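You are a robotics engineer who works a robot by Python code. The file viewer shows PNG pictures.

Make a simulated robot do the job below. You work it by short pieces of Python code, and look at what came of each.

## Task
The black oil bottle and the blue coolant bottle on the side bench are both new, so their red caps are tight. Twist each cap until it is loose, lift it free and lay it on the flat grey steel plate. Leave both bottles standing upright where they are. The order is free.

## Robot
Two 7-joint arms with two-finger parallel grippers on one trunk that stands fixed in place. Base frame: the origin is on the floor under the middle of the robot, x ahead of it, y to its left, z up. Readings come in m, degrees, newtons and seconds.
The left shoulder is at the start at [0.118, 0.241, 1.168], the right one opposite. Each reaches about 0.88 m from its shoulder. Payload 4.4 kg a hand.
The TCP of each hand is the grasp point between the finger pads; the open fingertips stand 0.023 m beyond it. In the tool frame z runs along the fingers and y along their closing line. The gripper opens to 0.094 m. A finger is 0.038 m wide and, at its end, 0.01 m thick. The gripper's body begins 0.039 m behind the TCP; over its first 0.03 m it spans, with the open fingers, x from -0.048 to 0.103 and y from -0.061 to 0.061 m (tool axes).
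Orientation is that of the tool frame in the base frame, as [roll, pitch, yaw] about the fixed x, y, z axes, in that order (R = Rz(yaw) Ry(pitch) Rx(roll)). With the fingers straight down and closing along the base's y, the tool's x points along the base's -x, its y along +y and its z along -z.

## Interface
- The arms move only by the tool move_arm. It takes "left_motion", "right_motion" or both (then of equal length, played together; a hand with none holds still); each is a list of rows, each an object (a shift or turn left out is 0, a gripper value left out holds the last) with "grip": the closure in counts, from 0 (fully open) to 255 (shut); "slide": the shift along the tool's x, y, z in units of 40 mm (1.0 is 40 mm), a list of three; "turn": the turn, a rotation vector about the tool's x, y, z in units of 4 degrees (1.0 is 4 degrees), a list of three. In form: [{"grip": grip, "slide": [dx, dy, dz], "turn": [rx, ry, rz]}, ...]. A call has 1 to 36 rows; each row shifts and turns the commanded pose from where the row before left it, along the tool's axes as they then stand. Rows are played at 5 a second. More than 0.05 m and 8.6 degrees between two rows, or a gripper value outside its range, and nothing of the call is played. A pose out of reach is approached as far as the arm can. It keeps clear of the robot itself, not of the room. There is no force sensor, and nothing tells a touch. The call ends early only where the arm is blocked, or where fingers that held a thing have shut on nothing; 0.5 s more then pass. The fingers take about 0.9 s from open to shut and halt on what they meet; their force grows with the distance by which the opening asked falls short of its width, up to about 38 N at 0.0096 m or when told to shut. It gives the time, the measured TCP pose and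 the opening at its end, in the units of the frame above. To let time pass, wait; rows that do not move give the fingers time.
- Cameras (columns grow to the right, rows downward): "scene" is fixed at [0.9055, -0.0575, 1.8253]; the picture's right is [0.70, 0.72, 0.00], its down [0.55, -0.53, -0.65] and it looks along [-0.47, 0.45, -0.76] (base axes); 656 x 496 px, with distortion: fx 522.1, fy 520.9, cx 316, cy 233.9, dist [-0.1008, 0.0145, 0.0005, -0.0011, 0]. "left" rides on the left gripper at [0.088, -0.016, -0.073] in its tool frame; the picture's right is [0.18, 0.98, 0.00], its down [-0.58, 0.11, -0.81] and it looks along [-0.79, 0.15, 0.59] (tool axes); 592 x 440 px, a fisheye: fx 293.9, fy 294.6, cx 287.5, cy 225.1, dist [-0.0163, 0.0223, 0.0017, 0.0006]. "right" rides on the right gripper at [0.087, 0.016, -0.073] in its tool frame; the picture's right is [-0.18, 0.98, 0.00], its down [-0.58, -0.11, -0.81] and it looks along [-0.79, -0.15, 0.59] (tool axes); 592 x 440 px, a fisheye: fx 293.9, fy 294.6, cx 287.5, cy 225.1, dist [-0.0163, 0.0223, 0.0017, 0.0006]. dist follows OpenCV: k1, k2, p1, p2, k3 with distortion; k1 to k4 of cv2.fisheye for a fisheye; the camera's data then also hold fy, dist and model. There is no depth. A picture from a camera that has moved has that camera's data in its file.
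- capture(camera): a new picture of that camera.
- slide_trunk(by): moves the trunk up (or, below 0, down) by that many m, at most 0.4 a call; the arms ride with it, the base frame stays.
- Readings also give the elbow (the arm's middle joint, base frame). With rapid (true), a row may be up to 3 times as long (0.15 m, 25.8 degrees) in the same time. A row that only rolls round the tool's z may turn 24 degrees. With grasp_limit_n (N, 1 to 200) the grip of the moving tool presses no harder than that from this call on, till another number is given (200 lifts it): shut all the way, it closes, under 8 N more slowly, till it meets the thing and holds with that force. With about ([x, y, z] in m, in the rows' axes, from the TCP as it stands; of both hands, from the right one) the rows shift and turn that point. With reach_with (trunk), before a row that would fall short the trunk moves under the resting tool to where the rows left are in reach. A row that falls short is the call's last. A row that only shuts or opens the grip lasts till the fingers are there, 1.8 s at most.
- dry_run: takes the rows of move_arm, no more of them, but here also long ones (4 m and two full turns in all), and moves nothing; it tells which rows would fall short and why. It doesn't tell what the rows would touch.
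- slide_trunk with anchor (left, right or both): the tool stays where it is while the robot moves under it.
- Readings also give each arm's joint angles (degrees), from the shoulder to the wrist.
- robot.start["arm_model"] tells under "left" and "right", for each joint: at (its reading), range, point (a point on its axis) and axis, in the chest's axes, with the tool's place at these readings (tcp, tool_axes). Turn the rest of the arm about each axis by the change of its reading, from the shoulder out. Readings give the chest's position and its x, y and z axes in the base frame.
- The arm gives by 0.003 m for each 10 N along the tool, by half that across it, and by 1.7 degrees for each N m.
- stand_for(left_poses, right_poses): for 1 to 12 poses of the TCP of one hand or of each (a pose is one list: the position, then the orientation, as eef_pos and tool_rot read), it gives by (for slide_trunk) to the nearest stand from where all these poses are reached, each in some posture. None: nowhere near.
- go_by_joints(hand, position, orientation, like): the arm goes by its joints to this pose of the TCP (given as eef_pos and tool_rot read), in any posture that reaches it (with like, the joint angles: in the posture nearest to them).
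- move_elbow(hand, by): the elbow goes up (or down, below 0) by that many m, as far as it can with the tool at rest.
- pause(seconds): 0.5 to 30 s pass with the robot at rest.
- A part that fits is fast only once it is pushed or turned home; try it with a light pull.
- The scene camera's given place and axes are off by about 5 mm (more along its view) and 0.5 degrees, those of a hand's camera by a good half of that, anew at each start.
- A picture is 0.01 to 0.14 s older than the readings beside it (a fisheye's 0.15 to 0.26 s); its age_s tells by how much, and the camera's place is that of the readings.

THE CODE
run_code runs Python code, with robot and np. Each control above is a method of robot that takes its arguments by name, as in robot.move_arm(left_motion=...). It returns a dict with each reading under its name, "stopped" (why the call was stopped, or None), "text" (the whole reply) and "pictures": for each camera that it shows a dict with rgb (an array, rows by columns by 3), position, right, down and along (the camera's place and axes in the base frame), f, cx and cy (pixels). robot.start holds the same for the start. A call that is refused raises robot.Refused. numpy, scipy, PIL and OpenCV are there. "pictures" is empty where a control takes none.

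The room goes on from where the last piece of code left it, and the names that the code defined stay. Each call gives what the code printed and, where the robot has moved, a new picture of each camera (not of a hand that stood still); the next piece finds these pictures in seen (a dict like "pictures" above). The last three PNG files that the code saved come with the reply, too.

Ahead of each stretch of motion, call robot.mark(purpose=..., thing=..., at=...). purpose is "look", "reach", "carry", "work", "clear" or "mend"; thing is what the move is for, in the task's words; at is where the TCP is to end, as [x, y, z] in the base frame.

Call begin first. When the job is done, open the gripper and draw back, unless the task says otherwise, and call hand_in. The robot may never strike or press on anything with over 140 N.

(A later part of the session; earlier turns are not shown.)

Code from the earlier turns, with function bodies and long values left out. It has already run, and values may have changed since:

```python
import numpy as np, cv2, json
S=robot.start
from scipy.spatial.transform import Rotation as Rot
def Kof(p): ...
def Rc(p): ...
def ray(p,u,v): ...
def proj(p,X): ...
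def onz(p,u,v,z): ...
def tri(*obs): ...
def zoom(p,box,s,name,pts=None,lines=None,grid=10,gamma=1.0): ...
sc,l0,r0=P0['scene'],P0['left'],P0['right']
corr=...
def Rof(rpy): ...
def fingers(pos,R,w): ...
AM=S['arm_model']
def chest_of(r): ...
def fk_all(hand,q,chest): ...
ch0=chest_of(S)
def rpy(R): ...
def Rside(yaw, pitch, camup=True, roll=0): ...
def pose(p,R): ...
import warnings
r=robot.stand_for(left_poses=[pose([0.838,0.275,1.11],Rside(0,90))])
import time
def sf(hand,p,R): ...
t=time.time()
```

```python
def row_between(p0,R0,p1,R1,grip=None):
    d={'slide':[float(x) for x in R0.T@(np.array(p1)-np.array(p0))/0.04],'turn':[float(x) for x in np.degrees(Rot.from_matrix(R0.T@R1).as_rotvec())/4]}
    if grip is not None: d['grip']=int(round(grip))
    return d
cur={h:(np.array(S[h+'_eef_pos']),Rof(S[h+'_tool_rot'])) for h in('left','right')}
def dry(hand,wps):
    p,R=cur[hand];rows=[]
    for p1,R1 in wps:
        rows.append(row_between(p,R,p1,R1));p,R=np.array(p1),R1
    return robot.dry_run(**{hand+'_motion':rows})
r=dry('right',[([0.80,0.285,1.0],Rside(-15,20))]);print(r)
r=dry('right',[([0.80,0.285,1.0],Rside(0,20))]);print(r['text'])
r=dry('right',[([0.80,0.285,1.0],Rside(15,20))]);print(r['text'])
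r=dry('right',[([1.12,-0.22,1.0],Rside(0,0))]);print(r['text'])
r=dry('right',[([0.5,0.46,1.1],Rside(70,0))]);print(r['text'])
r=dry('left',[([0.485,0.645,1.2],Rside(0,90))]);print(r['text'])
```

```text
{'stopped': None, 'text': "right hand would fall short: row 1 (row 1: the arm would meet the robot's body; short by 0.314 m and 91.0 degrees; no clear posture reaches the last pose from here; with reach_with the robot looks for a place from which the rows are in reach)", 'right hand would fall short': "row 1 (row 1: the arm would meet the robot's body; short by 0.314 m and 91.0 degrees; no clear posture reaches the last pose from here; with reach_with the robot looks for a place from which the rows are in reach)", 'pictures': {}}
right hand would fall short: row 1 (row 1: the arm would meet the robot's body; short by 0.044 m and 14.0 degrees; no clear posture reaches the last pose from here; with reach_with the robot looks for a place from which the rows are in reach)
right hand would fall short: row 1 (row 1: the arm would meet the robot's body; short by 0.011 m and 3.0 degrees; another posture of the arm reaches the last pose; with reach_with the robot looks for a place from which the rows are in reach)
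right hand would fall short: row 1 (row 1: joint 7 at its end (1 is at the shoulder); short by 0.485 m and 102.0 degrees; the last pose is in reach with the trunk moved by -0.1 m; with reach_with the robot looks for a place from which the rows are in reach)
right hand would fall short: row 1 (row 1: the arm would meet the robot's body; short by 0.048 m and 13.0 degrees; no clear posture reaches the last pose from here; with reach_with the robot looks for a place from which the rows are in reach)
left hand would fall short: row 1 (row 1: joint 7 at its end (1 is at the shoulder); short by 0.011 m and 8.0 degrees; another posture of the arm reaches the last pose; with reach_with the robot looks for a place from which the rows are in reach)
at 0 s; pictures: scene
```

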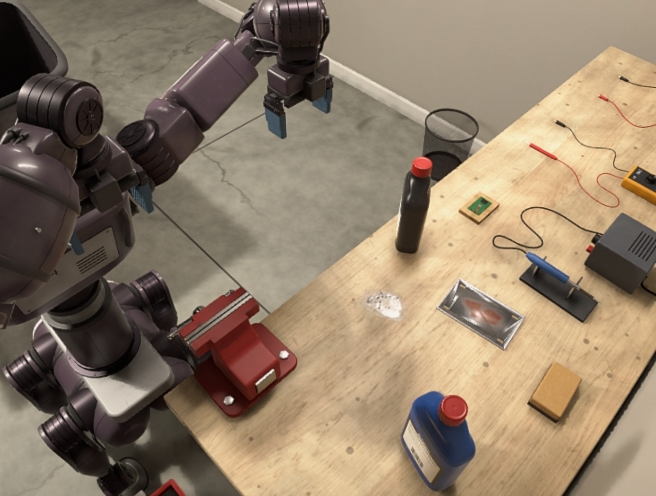

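```python
def code(txt):
    if 'would fall short' not in txt: return 'OK'
    if 'another posture of the arm reaches' in txt: return 'P'
    if 'with the trunk moved by' in txt: return 'T'+txt.split('with the trunk moved by ')[1].split(' ')[0]
    if 'lean' in txt: return 'L'
    return '-'
t=time.time()
for z in (1.05,1.15):
  print('wrist z',z)
  for y in [0.22,0.24,0.26,0.28,0.30,0.32,0.34]:
    out=[]
    for x in [0.45,0.5,0.55,0.6,0.65,0.7,0.75]:
        R=Rside(20,20);p=np.array([x,y,z])+0.162*R[:,2]
        out.append(code(dry('right',[(p,R)])['text'])+'/'+str(sf('right',p,R)))
    print(y,out)
print(time.time()-t)
```

```text
wrist z 1.05
0.22 ['OK/0.0', 'OK/0.0', 'OK/-0.1', 'OK/-0.1', 'OK/-0.1', 'T-0.1/-0.1', 'T-0.15/None']
0.24 ['OK/0.0', 'OK/-0.1', 'OK/-0.1', 'OK/-0.1', 'P/-0.1', 'T-0.1/-0.1', '-/None']
0.26 ['P/0.0', 'P/0.0', 'P/0.0', 'P/-0.1', 'T-0.05/None', 'T-0.15/None', '-/None']
0.28 ['P/0.0', 'P/0.0', 'P/0.0', '-/None', '-/None', '-/None', '-/None']
0.3 ['-/None', '-/None', '-/None', '-/None', '-/None', '-/None', '-/None']
0.32 ['-/None', '-/None', '-/None', '-/None', '-/None', '-/None', '-/None']
0.34 ['-/None', '-/None', '-/None', '-/None', '-/None', '-/None', '-/None']
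wrist z 1.15
0.22 ['OK/0.0', 'OK/0.0', 'OK/-0.1', 'OK/-0.1', 'OK/-0.1', 'T-0.1/-0.1', 'T-0.1/-0.1']
0.24 ['OK/0.0', 'OK/-0.1', 'OK/-0.1', 'OK/-0.1', 'OK/-0.1', 'T-0.1/-0.1', '-/None']
0.26 ['OK/0.0', 'OK/0.0', 'OK/-0.1', 'OK/-0.1', 'T-0.1/-0.1', 'T-0.1/-0.1', '-/None']
0.28 ['T0.05/0.1', 'T0.05/0.0', '-/None', '-/None', '-/None', '-/None', '-/None']
0.3 ['-/None', '-/None', '-/None', '-/None', '-/None', '-/None', '-/None']
0.32 ['-/None', '-/None', '-/None', '-/None', '-/None', '-/None', '-/None']
0.34 ['-/None', '-/None', '-/None', '-/None', '-/None', '-/None', '-/None']
33.54135203361511
at 0 s; pictures: scene
```

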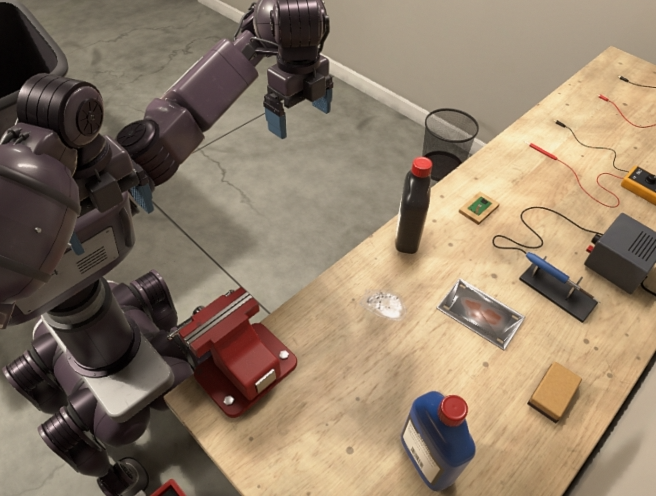

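```python
from scipy.optimize import least_squares
def adj(p,d):
    # d: shift (camera axes) and rotation vector (camera axes)
    R=Rc(p); q=dict(p); q['position']=np.array(p['position'])+R@d[:3]
    U,_,Vt=np.linalg.svd(R); R2=U@Vt@cv2.Rodrigues(np.array(d[3:],float))[0]
    q['right'],q['down'],q['along']=R2.T; return q
pl,Rl=cur['left'];pr,Rr=cur['right']
known=[('scene',sc,pl+Rl@np.array([-.019,-.057,.023]),(282.2,139)),('scene',sc,pl+Rl@np.array([-.019,-.047,.023]),(286.3,136.3)),
('scene',sc,pl+Rl@np.array([-.019,.047,.023]),(326,113.5)),('scene',sc,pl+Rl@np.array([-.019,.057,.023]),(330,111.2)),('scene',sc,pl+Rl@np.array([.019,-.057,.023]),(267.7,129.3)),
('scene',sc,pr+Rr@np.array([-.019,.047,.023]),(147.8,213.5)),('scene',sc,pr+Rr@np.array([-.019,.057,.023]),(153.8,209.8)),
('scene',sc,pr+Rr@np.array([-.019,-.057,.023]),(77.3,255.3)),('scene',sc,pr+Rr@np.array([-.019,-.047,.023]),(84.5,251.2))]
tracks={k:[('scene',sc,v[0]),('left',l0,v[1]),('right',r0,v[2])] for k,v in corr.items() if k not in('stand',)}
tracks['lab1']=[('left',l0,(360,111.3)),('right',r0,(556.3,59.2))]
tracks['lab2']=[('left',l0,(370.3,139)),('right',r0,(581.7,79))]
CI={'scene':0,'left':1,'right':2}
def BA(tracks,known,flat=(('k1','k2','k3'),('A','B','C','D')),verbose=True):
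    names=list(tracks)
    x0=np.concatenate([np.zeros(18)]+[tri(*[(p,*uv) for c,p,uv in tracks[n]])[0] for n in names])
    sig=np.array([.004,.004,.007]+[np.radians(.4)]*3+([.002]*3+[np.radians(.25)]*3)*2)
    def res(x):
        r=[x[:18]/sig]; X={n:x[18+3*i:21+3*i] for i,n in enumerate(names)}; cache={}
        def cam(c,p):
            if id(p) not in cache: cache[id(p)]=adj(p,x[6*CI[c]:6*CI[c]+6])
            return cache[id(p)]
        for n in names:
            for c,p,uv in tracks[n]: r.append((proj(cam(c,p),X[n])[0]-uv)/0.5)
        for c,p,Xk,uv in known: r.append((proj(cam(c,p),Xk)[0]-uv)/1.0)
        for g in flat:
            zs=np.array([X[n][2] for n in g]); r.append((zs-zs.mean())/0.0005)
        return np.concatenate(r)
    s=least_squares(res,x0,x_scale=0.003)
    C=np.linalg.inv(s.jac.T@s.jac); sd=np.sqrt(np.diag(C))
    D={c:s.x[6*i:6*i+6] for c,i in CI.items()}; X={n:s.x[18+3*i:21+3*i] for i,n in enumerate(names)}
    if verbose:
        print('cost',s.cost,len(s.fun))
        for c in D: print(c,D[c][:3],np.degrees(D[c][3:]))
        for i,n in enumerate(names): print(n,X[n],sd[18+3*i:21+3*i])
    return D,X
D,X=BA(tracks,known)
scA,lA,rA=adj(sc,D['scene']),adj(l0,D['left']),adj(r0,D['right'])
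zb=X['k1'][2]
for z in [1.11,1.12,1.13,1.14]:
    print(z,onz(scA,422,162.3,z),onz(scA,453.7,407,z))
print('black bottom scene',[onz(scA,*q,zb) for q in [(395,247),(400,251.5),(412,253),(417,249)]])
print('black bottom left',[onz(lA,*q,zb) for q in [(353.5,109),(360,103.5),(400,91.5),(410,92.5)]])
print('label',onz(lA,360,111.3,X['lab1'][2]),onz(lA,408.5,96.5,X['lab1'][2]),onz(lA,370.3,139,X['lab2'][2]),onz(lA,424.7,123.5,X['lab2'][2]))
print('blue bottom scene',[onz(scA,*q,zb) for q in [(400.3,440),(404,449),(426,485),(436,490.7),(446,487)]])
print('blue bottom left',[onz(lA,*q,zb) for q in [(180,195),(185,191),(197,194.5),(200,200)]])
print('blue label',onz(scA,402.2,436,.93),onz(scA,430,482.5,.93),onz(scA,409,418.7,1.01),onz(scA,439.7,468.3,1.01))
```

```text
cost 5.838659093013416 105
scene [-0.0002  0.0013  0.0034] [ 0.3914 -0.2341 -0.2267]
left [0.0006 0.0006 0.0006] [0.1374 0.125  0.0032]
right [-0.0001  0.     -0.0005] [-0.1449  0.1165 -0.0384]
A [0.6497 0.5327 0.9019] [0.0017 0.0025 0.0032]
B [0.6383 0.6295 0.9019] [0.0017 0.0029 0.0032]
C [0.7954 0.6487 0.9022] [0.002  0.0032 0.0032]
D [0.8069 0.5518 0.902 ] [0.002  0.0028 0.0032]
k1 [0.6881 0.6925 0.9005] [0.0018 0.0033 0.0034]
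k2 [0.7986 0.4996 0.9003] [0.002  0.0026 0.0034]
k3 [0.9173 0.6909 0.9004] [0.0024 0.0037 0.0034]
blk [0.9017 0.4886 0.902 ] [0.0023 0.0028 0.0036]
bolt [0.5182 0.2274 0.9184] [0.0016 0.0015 0.0028]
lab1 [0.4829 0.5939 0.9314] [0.0022 0.0029 0.0038]
lab2 [0.4829 0.5948 1.0109] [0.0021 0.0028 0.0032]
1.11 [0.4694 0.6612 1.11  ] [0.8303 0.2845 1.11  ]
1.12 [0.4756 0.6511 1.12  ] [0.8314 0.2797 1.12  ]
1.13 [0.4817 0.641  1.13  ] [0.8324 0.2749 1.13  ]
1.14 [0.4878 0.6309 1.14  ] [0.8334 0.2701 1.14  ]
black bottom scene [array([0.4824, 0.5965, 0.9005]), array([0.499 , 0.5946, 0.9005]), array([0.5208, 0.611 , 0.9005]), array([0.5213, 0.6285, 0.9005])]
black bottom left [array([0.4981, 0.5928, 0.9005]), array([0.4839, 0.6005, 0.9005]), array([0.4393, 0.6627, 0.9005]), array([0.4352, 0.6818, 0.9005])]
label [0.4831 0.5939 0.9314] [0.431  0.6653 0.9314] [0.4827 0.5947 1.0109] [0.432  0.6659 1.0109]
blue bottom scene [array([0.7792, 0.2682, 0.9005]), array([0.7943, 0.2607, 0.9005]), array([0.8604, 0.2408, 0.9005]), array([0.8783, 0.2455, 0.9005]), array([0.8865, 0.2622, 0.9005])]
blue bottom left [array([0.7919, 0.2635, 0.9005]), array([0.7755, 0.2776, 0.9005]), array([0.7836, 0.3068, 0.9005]), array([0.8027, 0.3133, 0.9005])]
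blue label [0.781  0.2654 0.93  ] [0.8639 0.239  0.93  ] [0.7813 0.2655 1.01  ] [0.8647 0.2391 1.01  ]
at 0 s; pictures: none, as the robot has not moved
```

```python
def circ(c,r,n=40): 
    a=np.linspace(0,2*np.pi,n); return np.array(c)+np.stack([r*np.cos(a),r*np.sin(a),0*a],1)
def rrect(c,yaw,W,T,r,z):
    P=[]
    for k,(sx,sy) in enumerate([(1,1),(-1,1),(-1,-1),(1,-1)]):
        for a in np.linspace(0,np.pi/2,6)+k*np.pi/2: P.append([sx*(W/2-r)+r*np.cos(a),sy*(T/2-r)+r*np.sin(a),0])
    P.append(P[0]); return Rot.from_euler('z',yaw,degrees=True).apply(P)+[c[0],c[1],z]
cK=onz(scA,422,162.3,1.126); cB=onz(scA,453.7,407,1.126); print(cK,cB)
def model(c,yaw): return [circ(c,.019),circ(c-[0,0,.022],.019),rrect(c,yaw,.118,.058,.015,.903),rrect(c,yaw,.118,.058,.015,1.05)]
zoom(sc,(370,140,470,270),8,'a.png',gamma=0.7,lines=[proj(scA,m) for m in model(cK,125.8)],grid=0)
zoom(sc,(385,376,495,496),8,'b.png',gamma=0.8,lines=[proj(scA,m) for m in model(cB,-17.6)],grid=0)
zoom(l0,(150,70,480,260),4,'c.png',lines=[proj(lA,m) for m in model(cK,125.8)+model(cB,-17.6)],grid=0)
def Rdown(az):
    # fingers straight down, tool +x (camera side) heading az in the base frame
    a=np.radians(az); x=np.array([np.cos(a),np.sin(a),0]); z=np.array([0,0,-1.]); return np.stack([x,np.cross(z,x),z],1)
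def ik(hand,p,R,q0,chest,elbow_z=None,w=0.002,free7=False):
    rg=np.array(AM[hand]['range'],float)
    if free7: rg[6]=[-720,720]
    def res(q):
        pp,RR,pts,_=fk_all(hand,q,chest)
        r=[(pp-p)*1000,np.degrees(Rot.from_matrix(RR.T@R).as_rotvec())*3,w*(q-q0)]
        if elbow_z is not None: r.append([(pts[3][2]-elbow_z)*30])
        return np.concatenate(r)
    s=least_squares(res,np.clip(q0,rg[:,0]+.01,rg[:,1]-.01),bounds=(rg[:,0],rg[:,1]))
    return s.x.round(1),round(float(np.linalg.norm(s.fun[:6])),2),fk_all(hand,s.x,chest)[2][3]
q0=np.array(S['left_joint angles'])
for ez in [None,1.15,1.2,1.25,1.3,1.35,1.4]:
    print(ez,ik('left',cK+[0,0,.004],Rdown(180),q0,ch0,ez,free7=True), ik('left',cK+[0,0,.004],Rdown(180),np.array([60,60,-20,80,127,-100,30.]),ch0,ez,free7=True))
```

```text
[0.4792 0.645  1.126 ] [0.832  0.2768 1.126 ]
None (array([-66. ,  99.6,  85.6,  89.6, 105.5, -92.2,  -2. ]), 0.0, array([0.1355, 0.6026, 1.2699])) (array([   3.5,   87.7,   40.4,   91.7,   88. , -115. ,    1.1]), 0.0, array([0.165 , 0.6195, 1.1469]))
1.15 (array([   2.5,   88.2,   40.7,   91.7,   88.6, -114.4,    1.1]), 0.0, array([0.1635, 0.6196, 1.1502])) (array([   2.5,   88.1,   40.7,   91.7,   88.5, -114.4,    1.1]), 0.0, array([0.1636, 0.6196, 1.1499]))
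1.2 (array([ -16.8,   94.5,   49.9,   90.8,   96.4, -104.8,    0.6]), 0.0, array([0.1457, 0.6171, 1.2002])) (array([ -16.6,   94.5,   49.7,   90.8,   96.3, -104.9,    0.6]), 0.0, array([0.1458, 0.6172, 1.1998]))
1.25 (array([-48.8,  98.9,  72.2,  89.8, 103.1, -95.7,  -1.1]), 0.0, array([0.1367, 0.6078, 1.2502])) (array([-48.1,  98.9,  71.7,  89.8, 103. , -95.9,  -1. ]), 0.0, array([0.1368, 0.608 , 1.2494]))
1.3 (array([-66. ,  99.6,  85.6,  89.6, 105.5, -92.3,  -2. ]), 0.0, array([0.1355, 0.6026, 1.2699])) (array([-66. ,  99.6,  85.6,  89.6, 105.5, -92.3,  -2. ]), 0.0, array([0.1355, 0.6026, 1.2699]))
1.35 (array([-66. ,  99.6,  85.6,  89.6, 105.5, -92.3,  -2. ]), 0.01, array([0.1355, 0.6026, 1.2699])) (array([-66. ,  99.6,  85.6,  89.6, 105.5, -92.3,  -2. ]), 0.01, array([0.1355, 0.6026, 1.2699]))
1.4 (array([-66. ,  99.6,  85.6,  89.6, 105.5, -92.3,  -2. ]), 0.02, array([0.1355, 0.6026, 1.2699])) (array([-66. ,  99.6,  85.6,  89.6, 105.5, -92.3,  -2. ]), 0.02, array([0.1355, 0.6026, 1.2699]))
at 0 s; pictures: a.png, b.png, c.png
```

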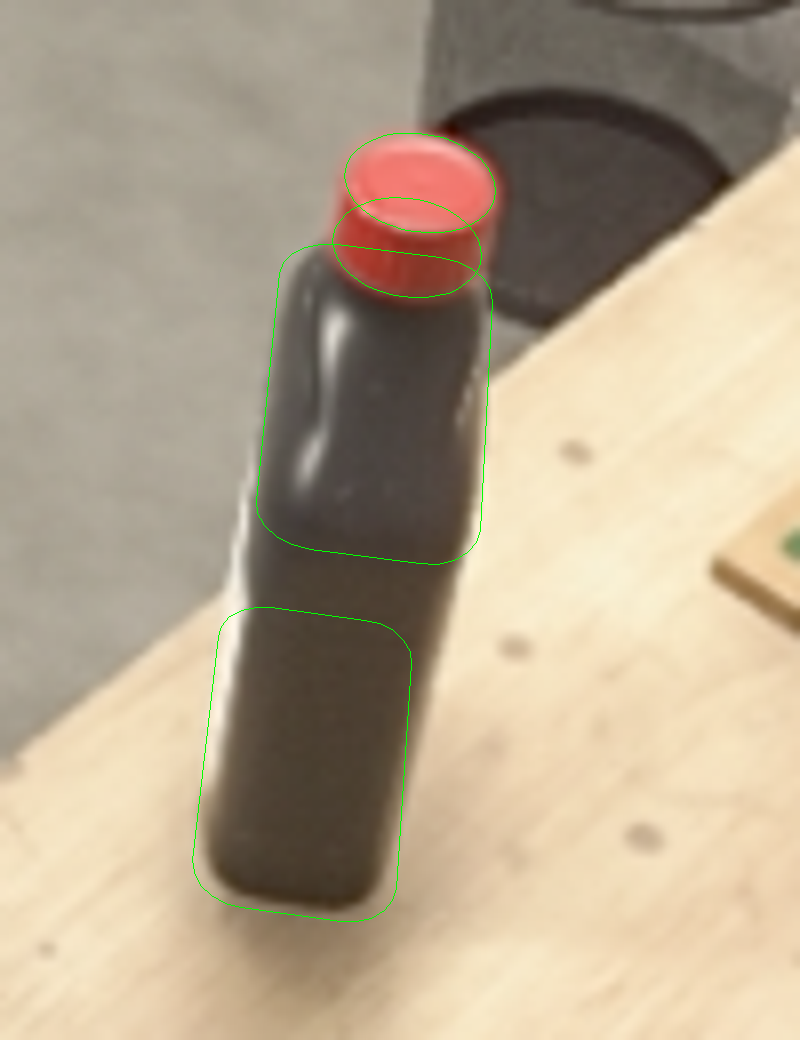

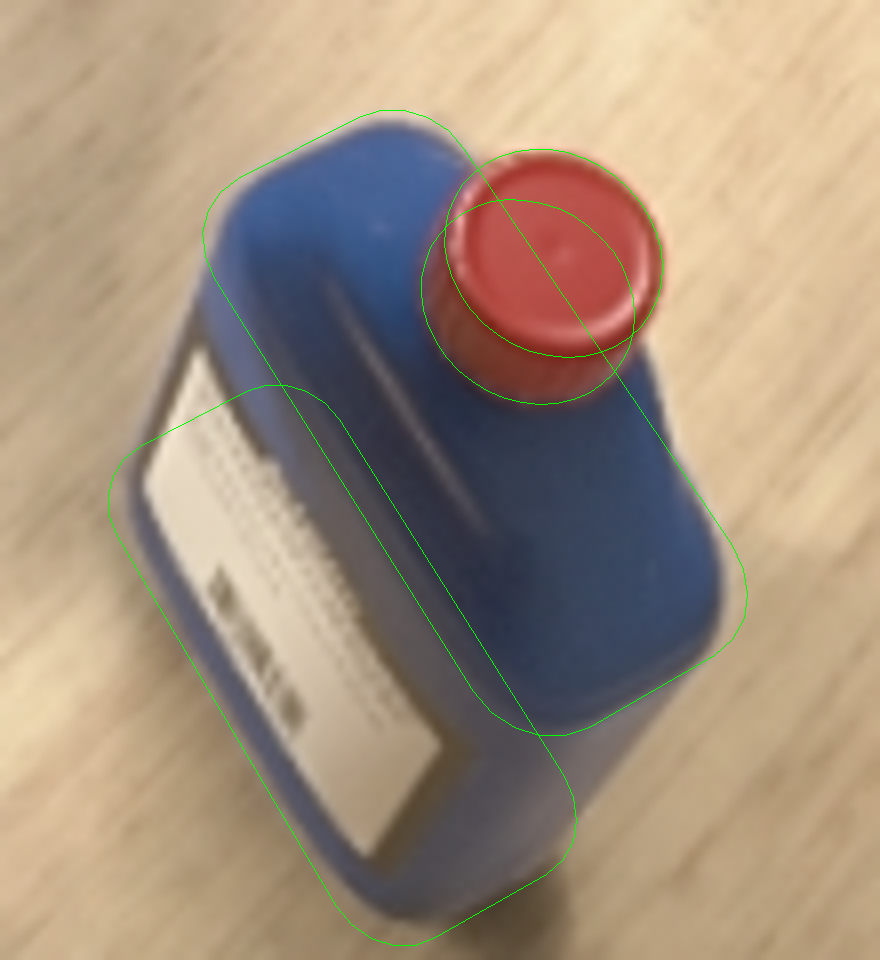

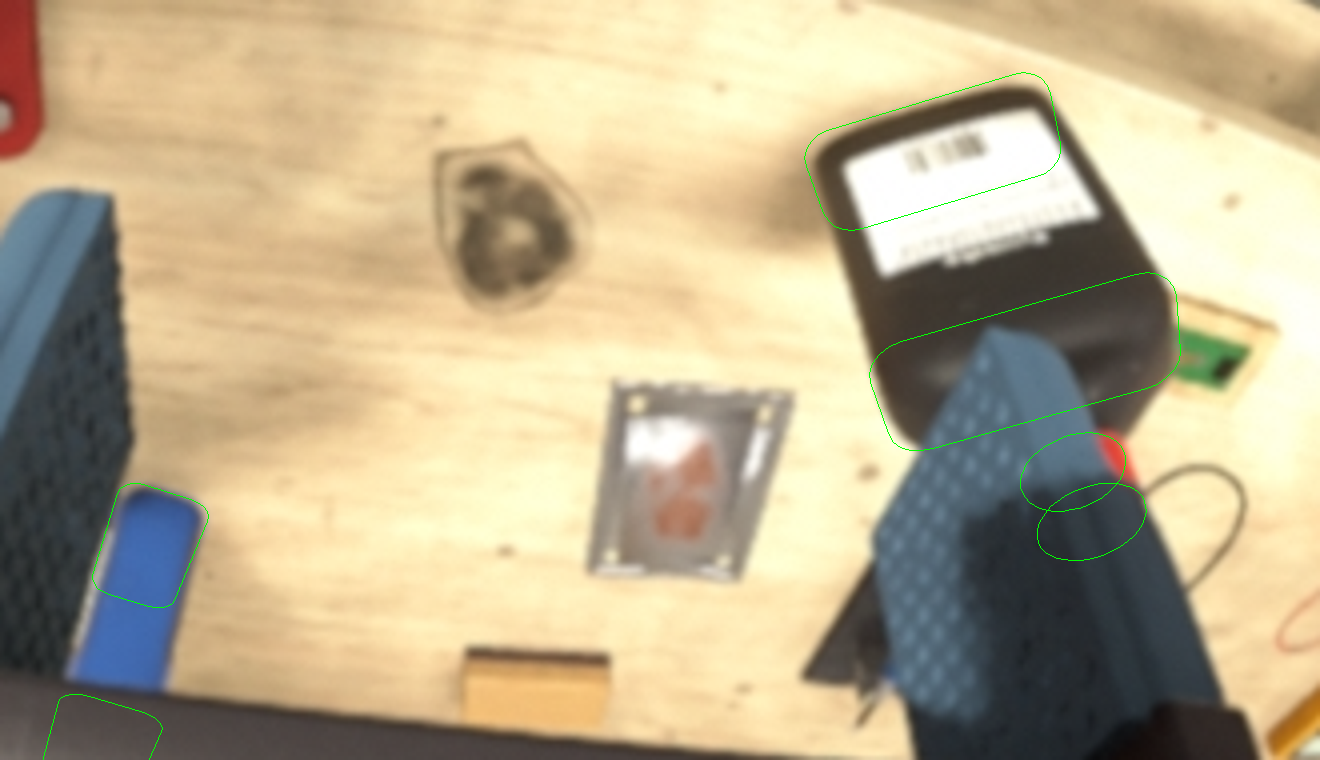

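```python
from scipy.interpolate import PchipInterpolator, CubicSpline
from scipy.spatial.transform import Slerp
def timed(f,vmax=0.04,wmax=8.2,ramp=2.0,n=None):
    # f(s)->(p,R), s in 0..1; returns s values, one a row, eased at both ends
    ss=np.linspace(0,1,401); P=[f(s) for s in ss]
    c=np.array([max(np.linalg.norm(P[i+1][0]-P[i][0])/vmax,np.degrees(Rot.from_matrix(P[i][1].T@P[i+1][1]).magnitude())/wmax,1e-9) for i in range(400)])
    c=np.r_[0,np.cumsum(c)]
    m=n or 1
    while True:
        k=np.arange(m); w=np.minimum(1,np.minimum(k+1,m-k)/(ramp+1))
        if n or w.sum()>=c[-1]: break
        m+=1
    return np.interp(np.cumsum(w)/w.sum()*c[-1],c,ss)
def bez(P,s):
    P=np.array(P,float)
    while len(P)>1: P=P[:-1]*(1-s)+P[1:]*s
    return P[0]
def rows_of(start,poses,grips=None):
    p,R=start;rows=[]
    for i,(p1,R1) in enumerate(poses):
        rows.append(row_between(p,R,p1,R1,None if grips is None else grips[i]));p,R=np.array(p1),R1
    return rows
def az_of(R): return float(np.degrees(np.arctan2(R[1,0],R[0,0])))
last=S
def show(r,hands=('left',)):
    print('t',r['time'],'stopped',r['stopped'],'chest',r.get('chest position'))
    for h in hands:
        R=Rof(r[h+'_tool_rot'])
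        print(h,'pos',r[h+'_eef_pos'],'cmd',cur[h][0],'err mm',(1000*(np.array(r[h+'_eef_pos'])-cur[h][0])).round(1),'rot err',np.degrees(Rot.from_matrix(R@cur[h][1].T).as_rotvec()).round(2),'az',round(az_of(R),1),'w',r[h+'_gripper_width'],'q',r[h+'_joint angles'],'elbow',r[h+'_elbow'])
    extra=[k for k in r if k not in S and k not in('text','pictures')]
    if extra: print({k:r[k] for k in extra})
def play(hand,poses,grips=None,**kw):
    global last
    rows=rows_of(cur[hand],poses,grips)
    r=robot.move_arm(**{hand+'_motion':rows},**kw); cur[hand]=(np.array(poses[-1][0]),poses[-1][1]); last=r; show(r,(hand,)); return r
p0=cur['left'][0]; az0=az_of(cur['left'][1])%360; hov=cK+[0,0,0.05]
f=lambda s:(bez([p0,p0+[.06,.09,0],hov+[0,0,.07],hov],s),Rdown(az0+(20-az0)*s))
poses=[f(s) for s in timed(f)];print(len(poses))
print(dry('left',poses+[(cK+[0,0,.004],Rdown(20))]+[(cK+[0,0,-.004],Rdown(a)) for a in (100,180,260,330,340,345,350,355)])['text'])
```

```text
22
every row is in reach
at 0 s; pictures: scene
```

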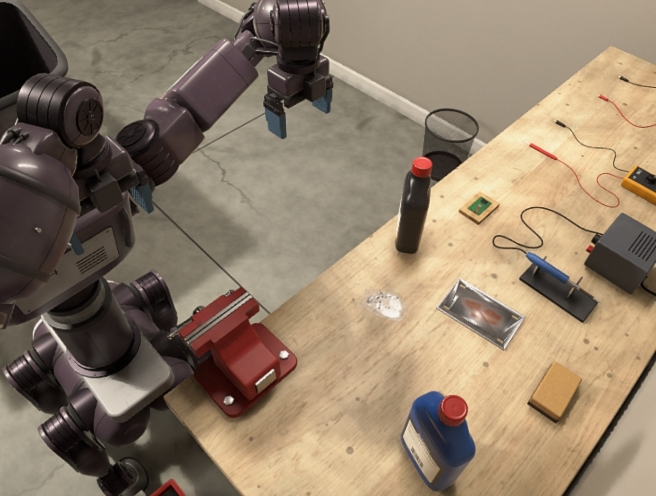

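```python
robot.mark(purpose='reach',thing='red cap of the black oil bottle',at=[float(x) for x in cK+[0,0,.004]])
r=play('left',poses,grips=np.linspace(0,50,len(poses)))
print(r['text'])
```

```text
t 4.8 stopped None chest [0.1134, 0.0003, 1.1569]
left pos [0.4805, 0.6449, 1.1768] cmd [0.4792 0.645  1.176 ] err mm [ 1.3 -0.1  0.8] rot err [0.09 0.03 0.1 ] az 20.1 w 0.076 q [-47.7, 100.4, 77.8, 86.4, 102.9, -102.7, -161.4] elbow [0.1459, 0.6043, 1.2553]
{"left joints allow a turn about the tool's z of": [10.0, -330.0]}
time: 4.8
left_eef_pos: [0.4805, 0.6449, 1.1768]
left_tool_rot: [-179.9, 0.0, 20.1]
left_gripper_width: 0.076
left_joint angles: [-47.7, 100.4, 77.8, 86.4, 102.9, -102.7, -161.4]
left_elbow: [0.1459, 0.6043, 1.2553]
right_eef_pos: [0.3846, 0.0608, 1.3358]
right_tool_rot: [-180.0, 0.0, 180.0]
right_gripper_width: 0.0939
right_joint angles: [130.1, 31.3, -43.3, 104.5, -55.7, 114.1, -63.6]
right_elbow: [0.4955, -0.2249, 1.3425]
left joints allow a turn about the tool's z of: [10.0, -330.0]
trunk travel left (down, up): [-0.164, 0.224]
chest position: [0.1134, 0.0003, 1.1569]
chest axes: [[0.9469, 0.0, -0.3216], [0.0, 1.0, 0.0], [0.3216, 0.0, 0.9469]]
at 5 s; pictures: scene, left
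```

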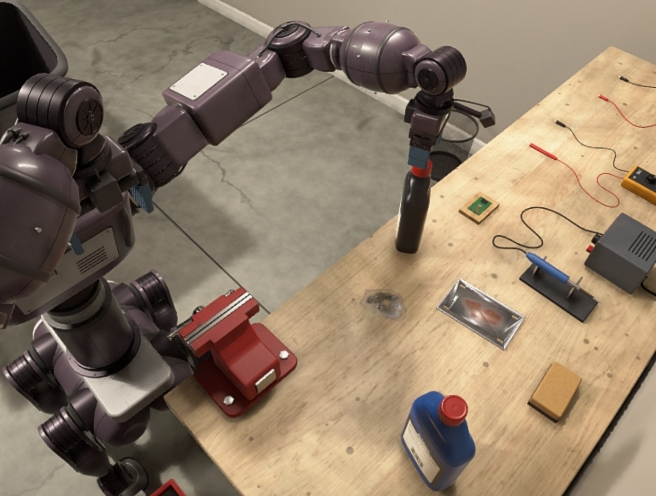

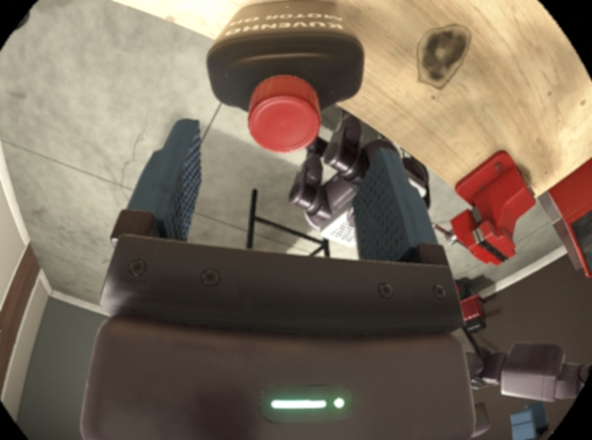

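```python
l1,s1=seen['left'],seen['scene']; r1=r
l1A=adj(l1,D['left'])
pm,Rm=np.array(r['left_eef_pos']),Rof(r['left_tool_rot'])
print(Rm.T@(l1['position']-pm))
zoom(l1,(220,50,350,170),8,'a.png',lines=[proj(l1A,m) for m in model(cK,125.8)[:2]])
zoom(l1,(100,0,592,290),3,'b.png',lines=[proj(l1A,np.concatenate([np.linspace(l[i],l[i+1],8) for i in range(3)])) for l in fingers(pm,Rm,.076)],grid=20)
zoom(s1,(385,110,465,200),10,'c.png',lines=[proj(scA,l) for l in fingers(pm,Rm,.076)],gamma=.7)
```

```text
[ 0.0875 -0.0162 -0.0727]
at 5 s; pictures: a.png, b.png, c.png
```

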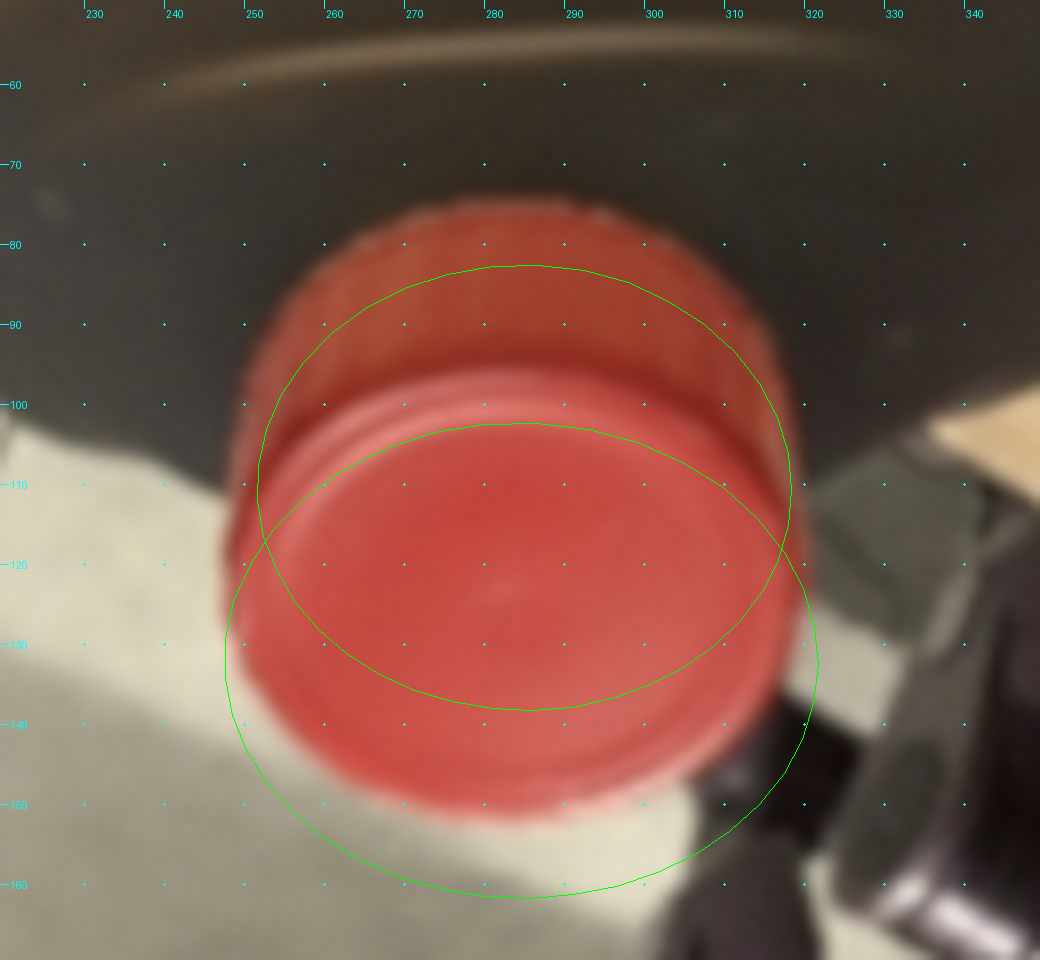

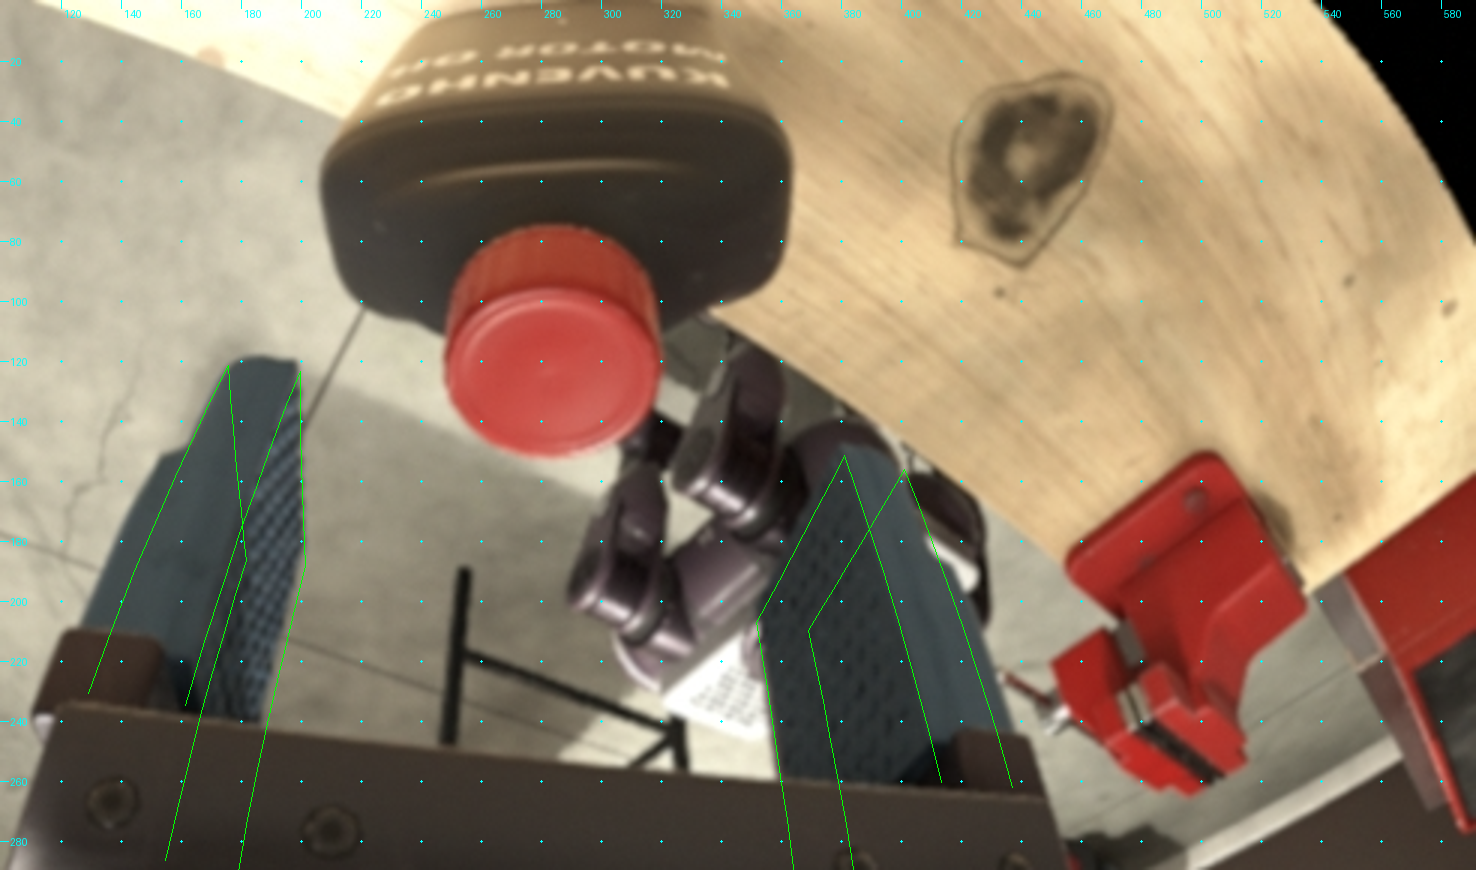

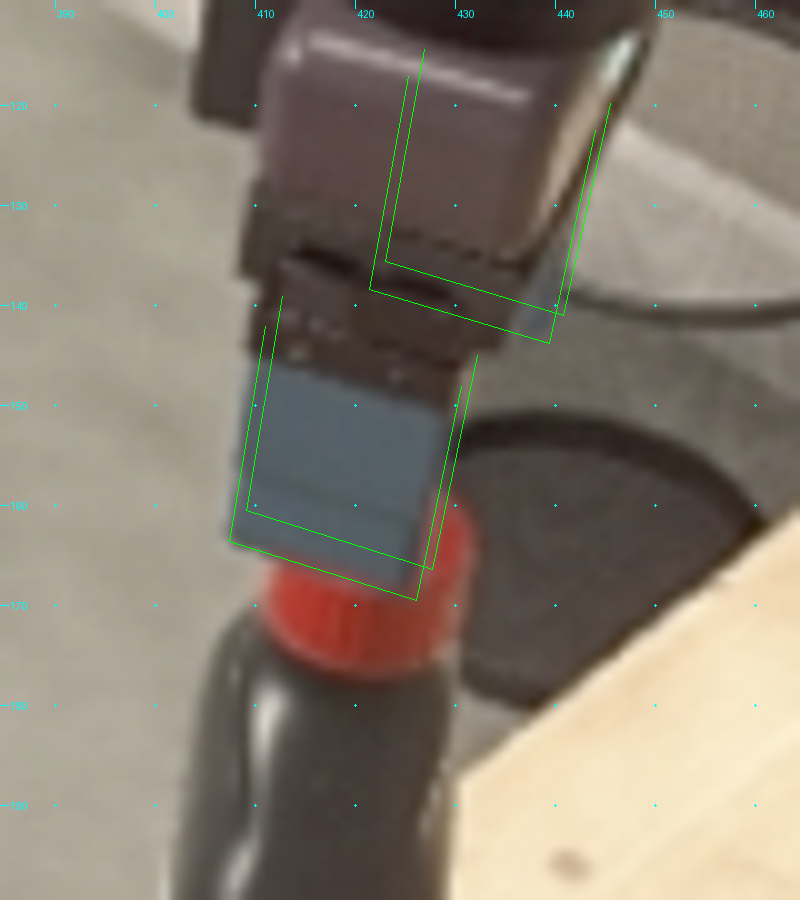

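```python
known+= [('left',l0,pl+Rl@np.array(q),uv) for q,uv in [((.019,-.047,.023),(177.7,117.7)),((-.019,-.047,.023),(183,181)),((.019,.047,.023),(396.5,151)),((-.019,.047,.023),(367.3,204))]]
known+= [('left',l1,pm+Rm@np.array(q),uv) for q,uv in [((.019,-.038,.023),(198.5,119.7)),((.019,.038,.023),(379.5,147.5))]]
known+= [('scene',sc,pm+Rm@np.array(q),uv) for q,uv in [((-.019,.048,.023),(406.8,163.8)),((.019,.048,.023),(425,169.4))]]
tracks['capK']=[('scene',sc,(421.7,162.3)),('left',l1,(282.7,123.7))]
tracks['st1']=[('left',l0,(280.3,104.3)),('right',r0,(496.5,63)),('left',l1,(439.7,88.7))]
tracks['st2']=[('left',l0,(258.7,108)),('right',r0,(481.3,67)),('left',l1,(417.5,80.7))]
tracks['k4']=[('left',l0,(259.3,100)),('right',r0,(481.7,59.8)),('left',l1,(432.8,97))]
flat=(('k1','k2','k3','k4','st1','st2'),('A','B','C','D'))
D,X=BA(tracks,known,flat)
scA,l1A=adj(sc,D['scene']),adj(l1,D['left'])
cK=X['capK']
zoom(l1,(220,50,350,170),8,'a.png',lines=[proj(l1A,m) for m in [circ(cK,.018),circ(cK-[0,0,.003],.0195),circ(cK-[0,0,.022],.0195)]])
print('cap in tool frame',Rm.T@(cK-pm))
```

```text
cost 1200.3011029584088 146
scene [-0.0014  0.0028  0.0038] [ 0.4694 -0.1442 -0.0952]
left [0.0008 0.0025 0.0006] [0.4946 0.1958 0.1276]
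right [ 0.0002 -0.0005 -0.0008] [0.0655 0.0427 0.036 ]
A [0.6495 0.5343 0.8989] [0.001  0.0011 0.0015]
B [0.6383 0.6315 0.8988] [0.001  0.0012 0.0015]
C [0.7956 0.6503 0.8991] [0.0012 0.0015 0.0015]
D [0.8069 0.553  0.8989] [0.0012 0.0013 0.0015]
k1 [0.688  0.6942 0.8981] [0.001  0.0013 0.0015]
k2 [0.7983 0.5004 0.8979] [0.0012 0.0012 0.0015]
k3 [0.9177 0.6919 0.8979] [0.0013 0.0016 0.0015]
blk [0.9019 0.4896 0.8981] [0.0014 0.0014 0.0019]
bolt [0.517  0.228  0.9166] [0.001  0.0009 0.0014]
lab1 [0.482  0.5953 0.9302] [0.0015 0.0017 0.0031]
lab2 [0.4824 0.596  1.01  ] [0.0015 0.0016 0.0026]
capK [0.4812 0.647  1.1221] [0.0008 0.0005 0.0013]
st1 [0.5218 0.4486 0.9023] [0.0006 0.0007 0.0015]
st2 [0.5226 0.4421 0.8943] [0.0006 0.0007 0.0015]
k4 [0.5125 0.4257 0.8982] [0.0006 0.0007 0.0015]
cap in tool frame [ 0.0014 -0.0016  0.0547]
at 5 s; pictures: a.png
```

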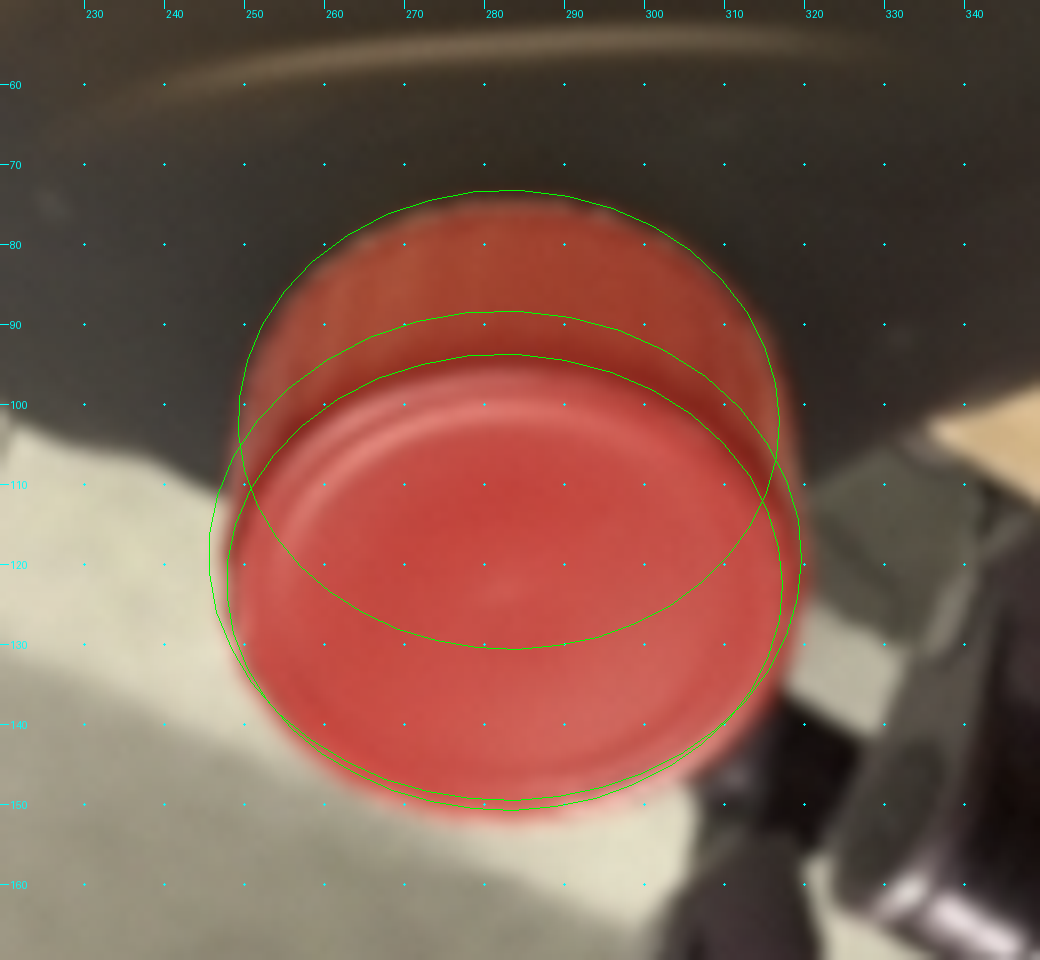

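```python
tracks['st1'][2]=('left',l1,(417.5,80.7)); tracks['st2'][2]=('left',l1,(439.7,88.7))
tracks['capK']=[('scene',sc,(421.9,162.4)),('left',l1,(283.4,125.3))]
D,X=BA(tracks,known,flat)
scA,l1A=adj(sc,D['scene']),adj(l1,D['left'])
cK=X['capK']
capm=lambda c:[circ(c,.018),circ(c-[0,0,.003],.0195),circ(c-[0,0,.022],.0195)]
zoom(l1,(220,50,350,170),8,'a.png',lines=[proj(l1A,m) for m in capm(cK)])
print('cap in tool frame',Rm.T@(cK-pm))
```

```text
cost 20.851880264284986 146
scene [-0.0007  0.0025  0.0034] [ 0.449  -0.1925 -0.1092]
left [0.0009 0.0025 0.0006] [0.5102 0.1967 0.0443]
right [ 0.0001 -0.0002 -0.0009] [ 0.0262  0.0636 -0.0467]
A [0.6494 0.5342 0.8987] [0.001  0.0011 0.0015]
B [0.6381 0.6314 0.8986] [0.001  0.0012 0.0015]
C [0.7955 0.6504 0.8988] [0.0012 0.0015 0.0015]
D [0.8069 0.5531 0.8987] [0.0012 0.0013 0.0015]
k1 [0.6879 0.6943 0.8976] [0.001  0.0013 0.0015]
k2 [0.7983 0.5005 0.8974] [0.0012 0.0012 0.0015]
k3 [0.9176 0.6922 0.8974] [0.0013 0.0016 0.0015]
blk [0.9019 0.4898 0.898 ] [0.0014 0.0014 0.0019]
bolt [0.5172 0.2277 0.9168] [0.001  0.0009 0.0014]
lab1 [0.482  0.5953 0.9296] [0.0015 0.0017 0.0031]
lab2 [0.4823 0.5961 1.0095] [0.0015 0.0016 0.0026]
capK [0.4811 0.6464 1.1229] [0.0008 0.0005 0.0013]
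st1 [0.516  0.4632 0.8978] [0.0006 0.0007 0.0015]
st2 [0.529  0.4273 0.8977] [0.0007 0.0007 0.0015]
k4 [0.5126 0.4256 0.8976] [0.0006 0.0007 0.0015]
cap in tool frame [ 0.0011 -0.0011  0.0539]
at 5 s; pictures: a.png
```

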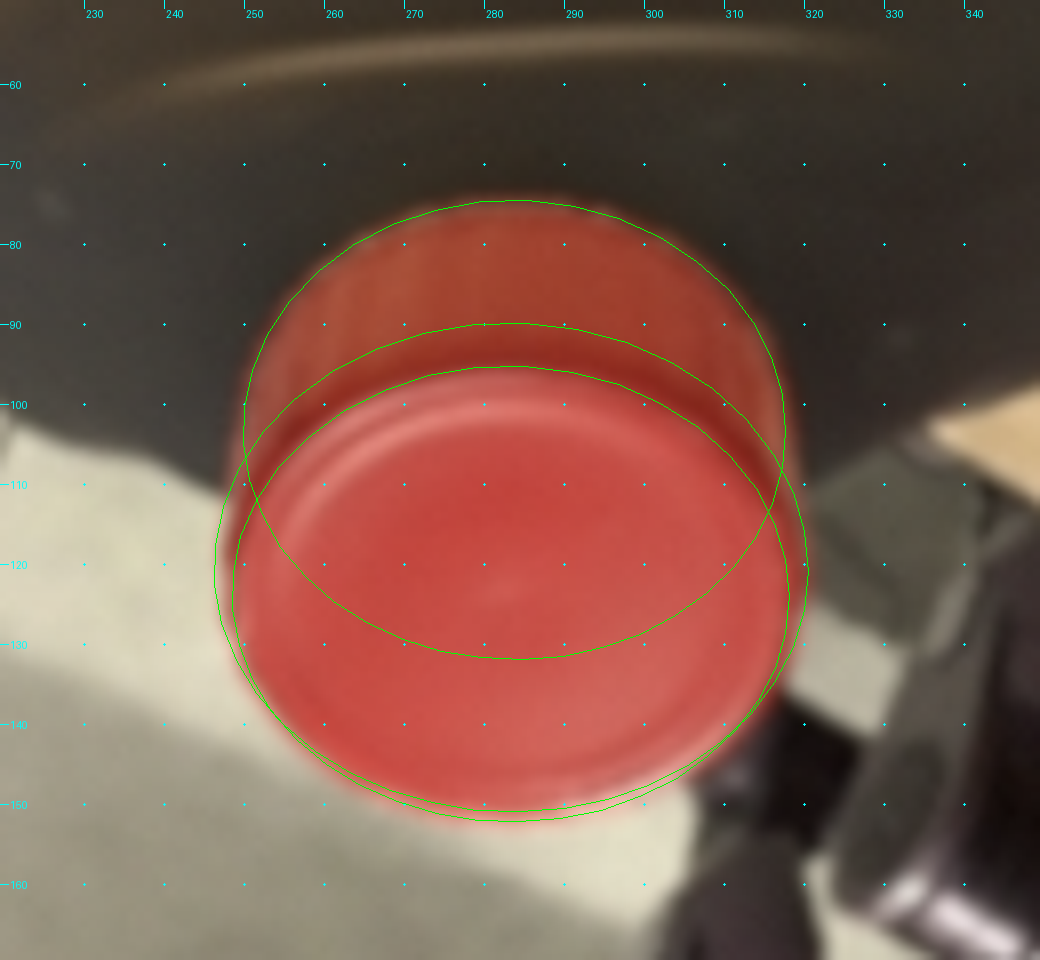

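```python
cur['left']=(pm.copy(),Rdown(20.1))
g=cK+[0,0,.0042]; p0=cur['left'][0]
f=lambda s:(bez([p0,np.r_[g[:2],p0[2]-.02],g],s),Rdown(20.1-4.1*s))
poses=[f(s) for s in timed(f,vmax=0.016)]; n=len(poses); print(n)
grips=list(np.linspace(55,100,n))+[255]
r=play('left',poses+[poses[-1]],grips)
```

```text
6
t 7.6 stopped None chest [0.1134, 0.0003, 1.1569]
left pos [0.4807, 0.6469, 1.1273] cmd [0.4811 0.6464 1.1271] err mm [-0.4  0.5  0.2] rot err [0.29 0.08 0.  ] az 16.0 w 0.0386 q [-48.7, 99.3, 71.6, 89.1, 102.9, -95.4, -165.4] elbow [0.1382, 0.6098, 1.2494]
{"left joints allow a turn about the tool's z of": [0.0, -330.0]}
at 8 s; pictures: scene, left
```

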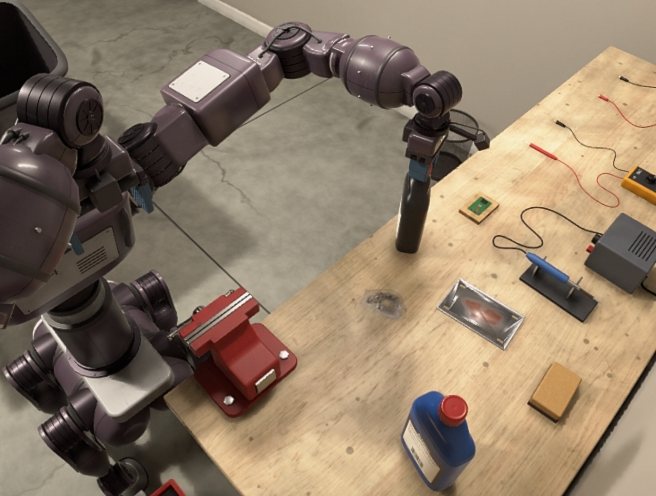

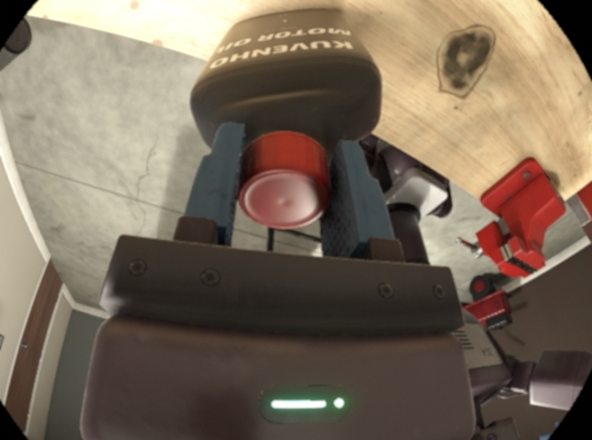

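```python
l2,s2=seen['left'],seen['scene']; r2=r
l2A=adj(l2,D['left'])
pm2,Rm2=np.array(r['left_eef_pos']),Rof(r['left_tool_rot'])
zoom(l2,(200,105,380,255),6,'a.png',lines=[proj(l2A,m) for m in capm(cK)]+[proj(l2A,np.concatenate([np.linspace(l[i],l[i+1],8) for i in range(3)])) for l in fingers(pm2,Rm2,.0386)[::2]],gamma=.75)
zoom(s2,(370,140,470,270),7,'b.png',gamma=0.7)
print(Rm2.T@(cK-pm2))
```

```text
[0.0003 0.0006 0.0044]
at 8 s; pictures: a.png, b.png
```

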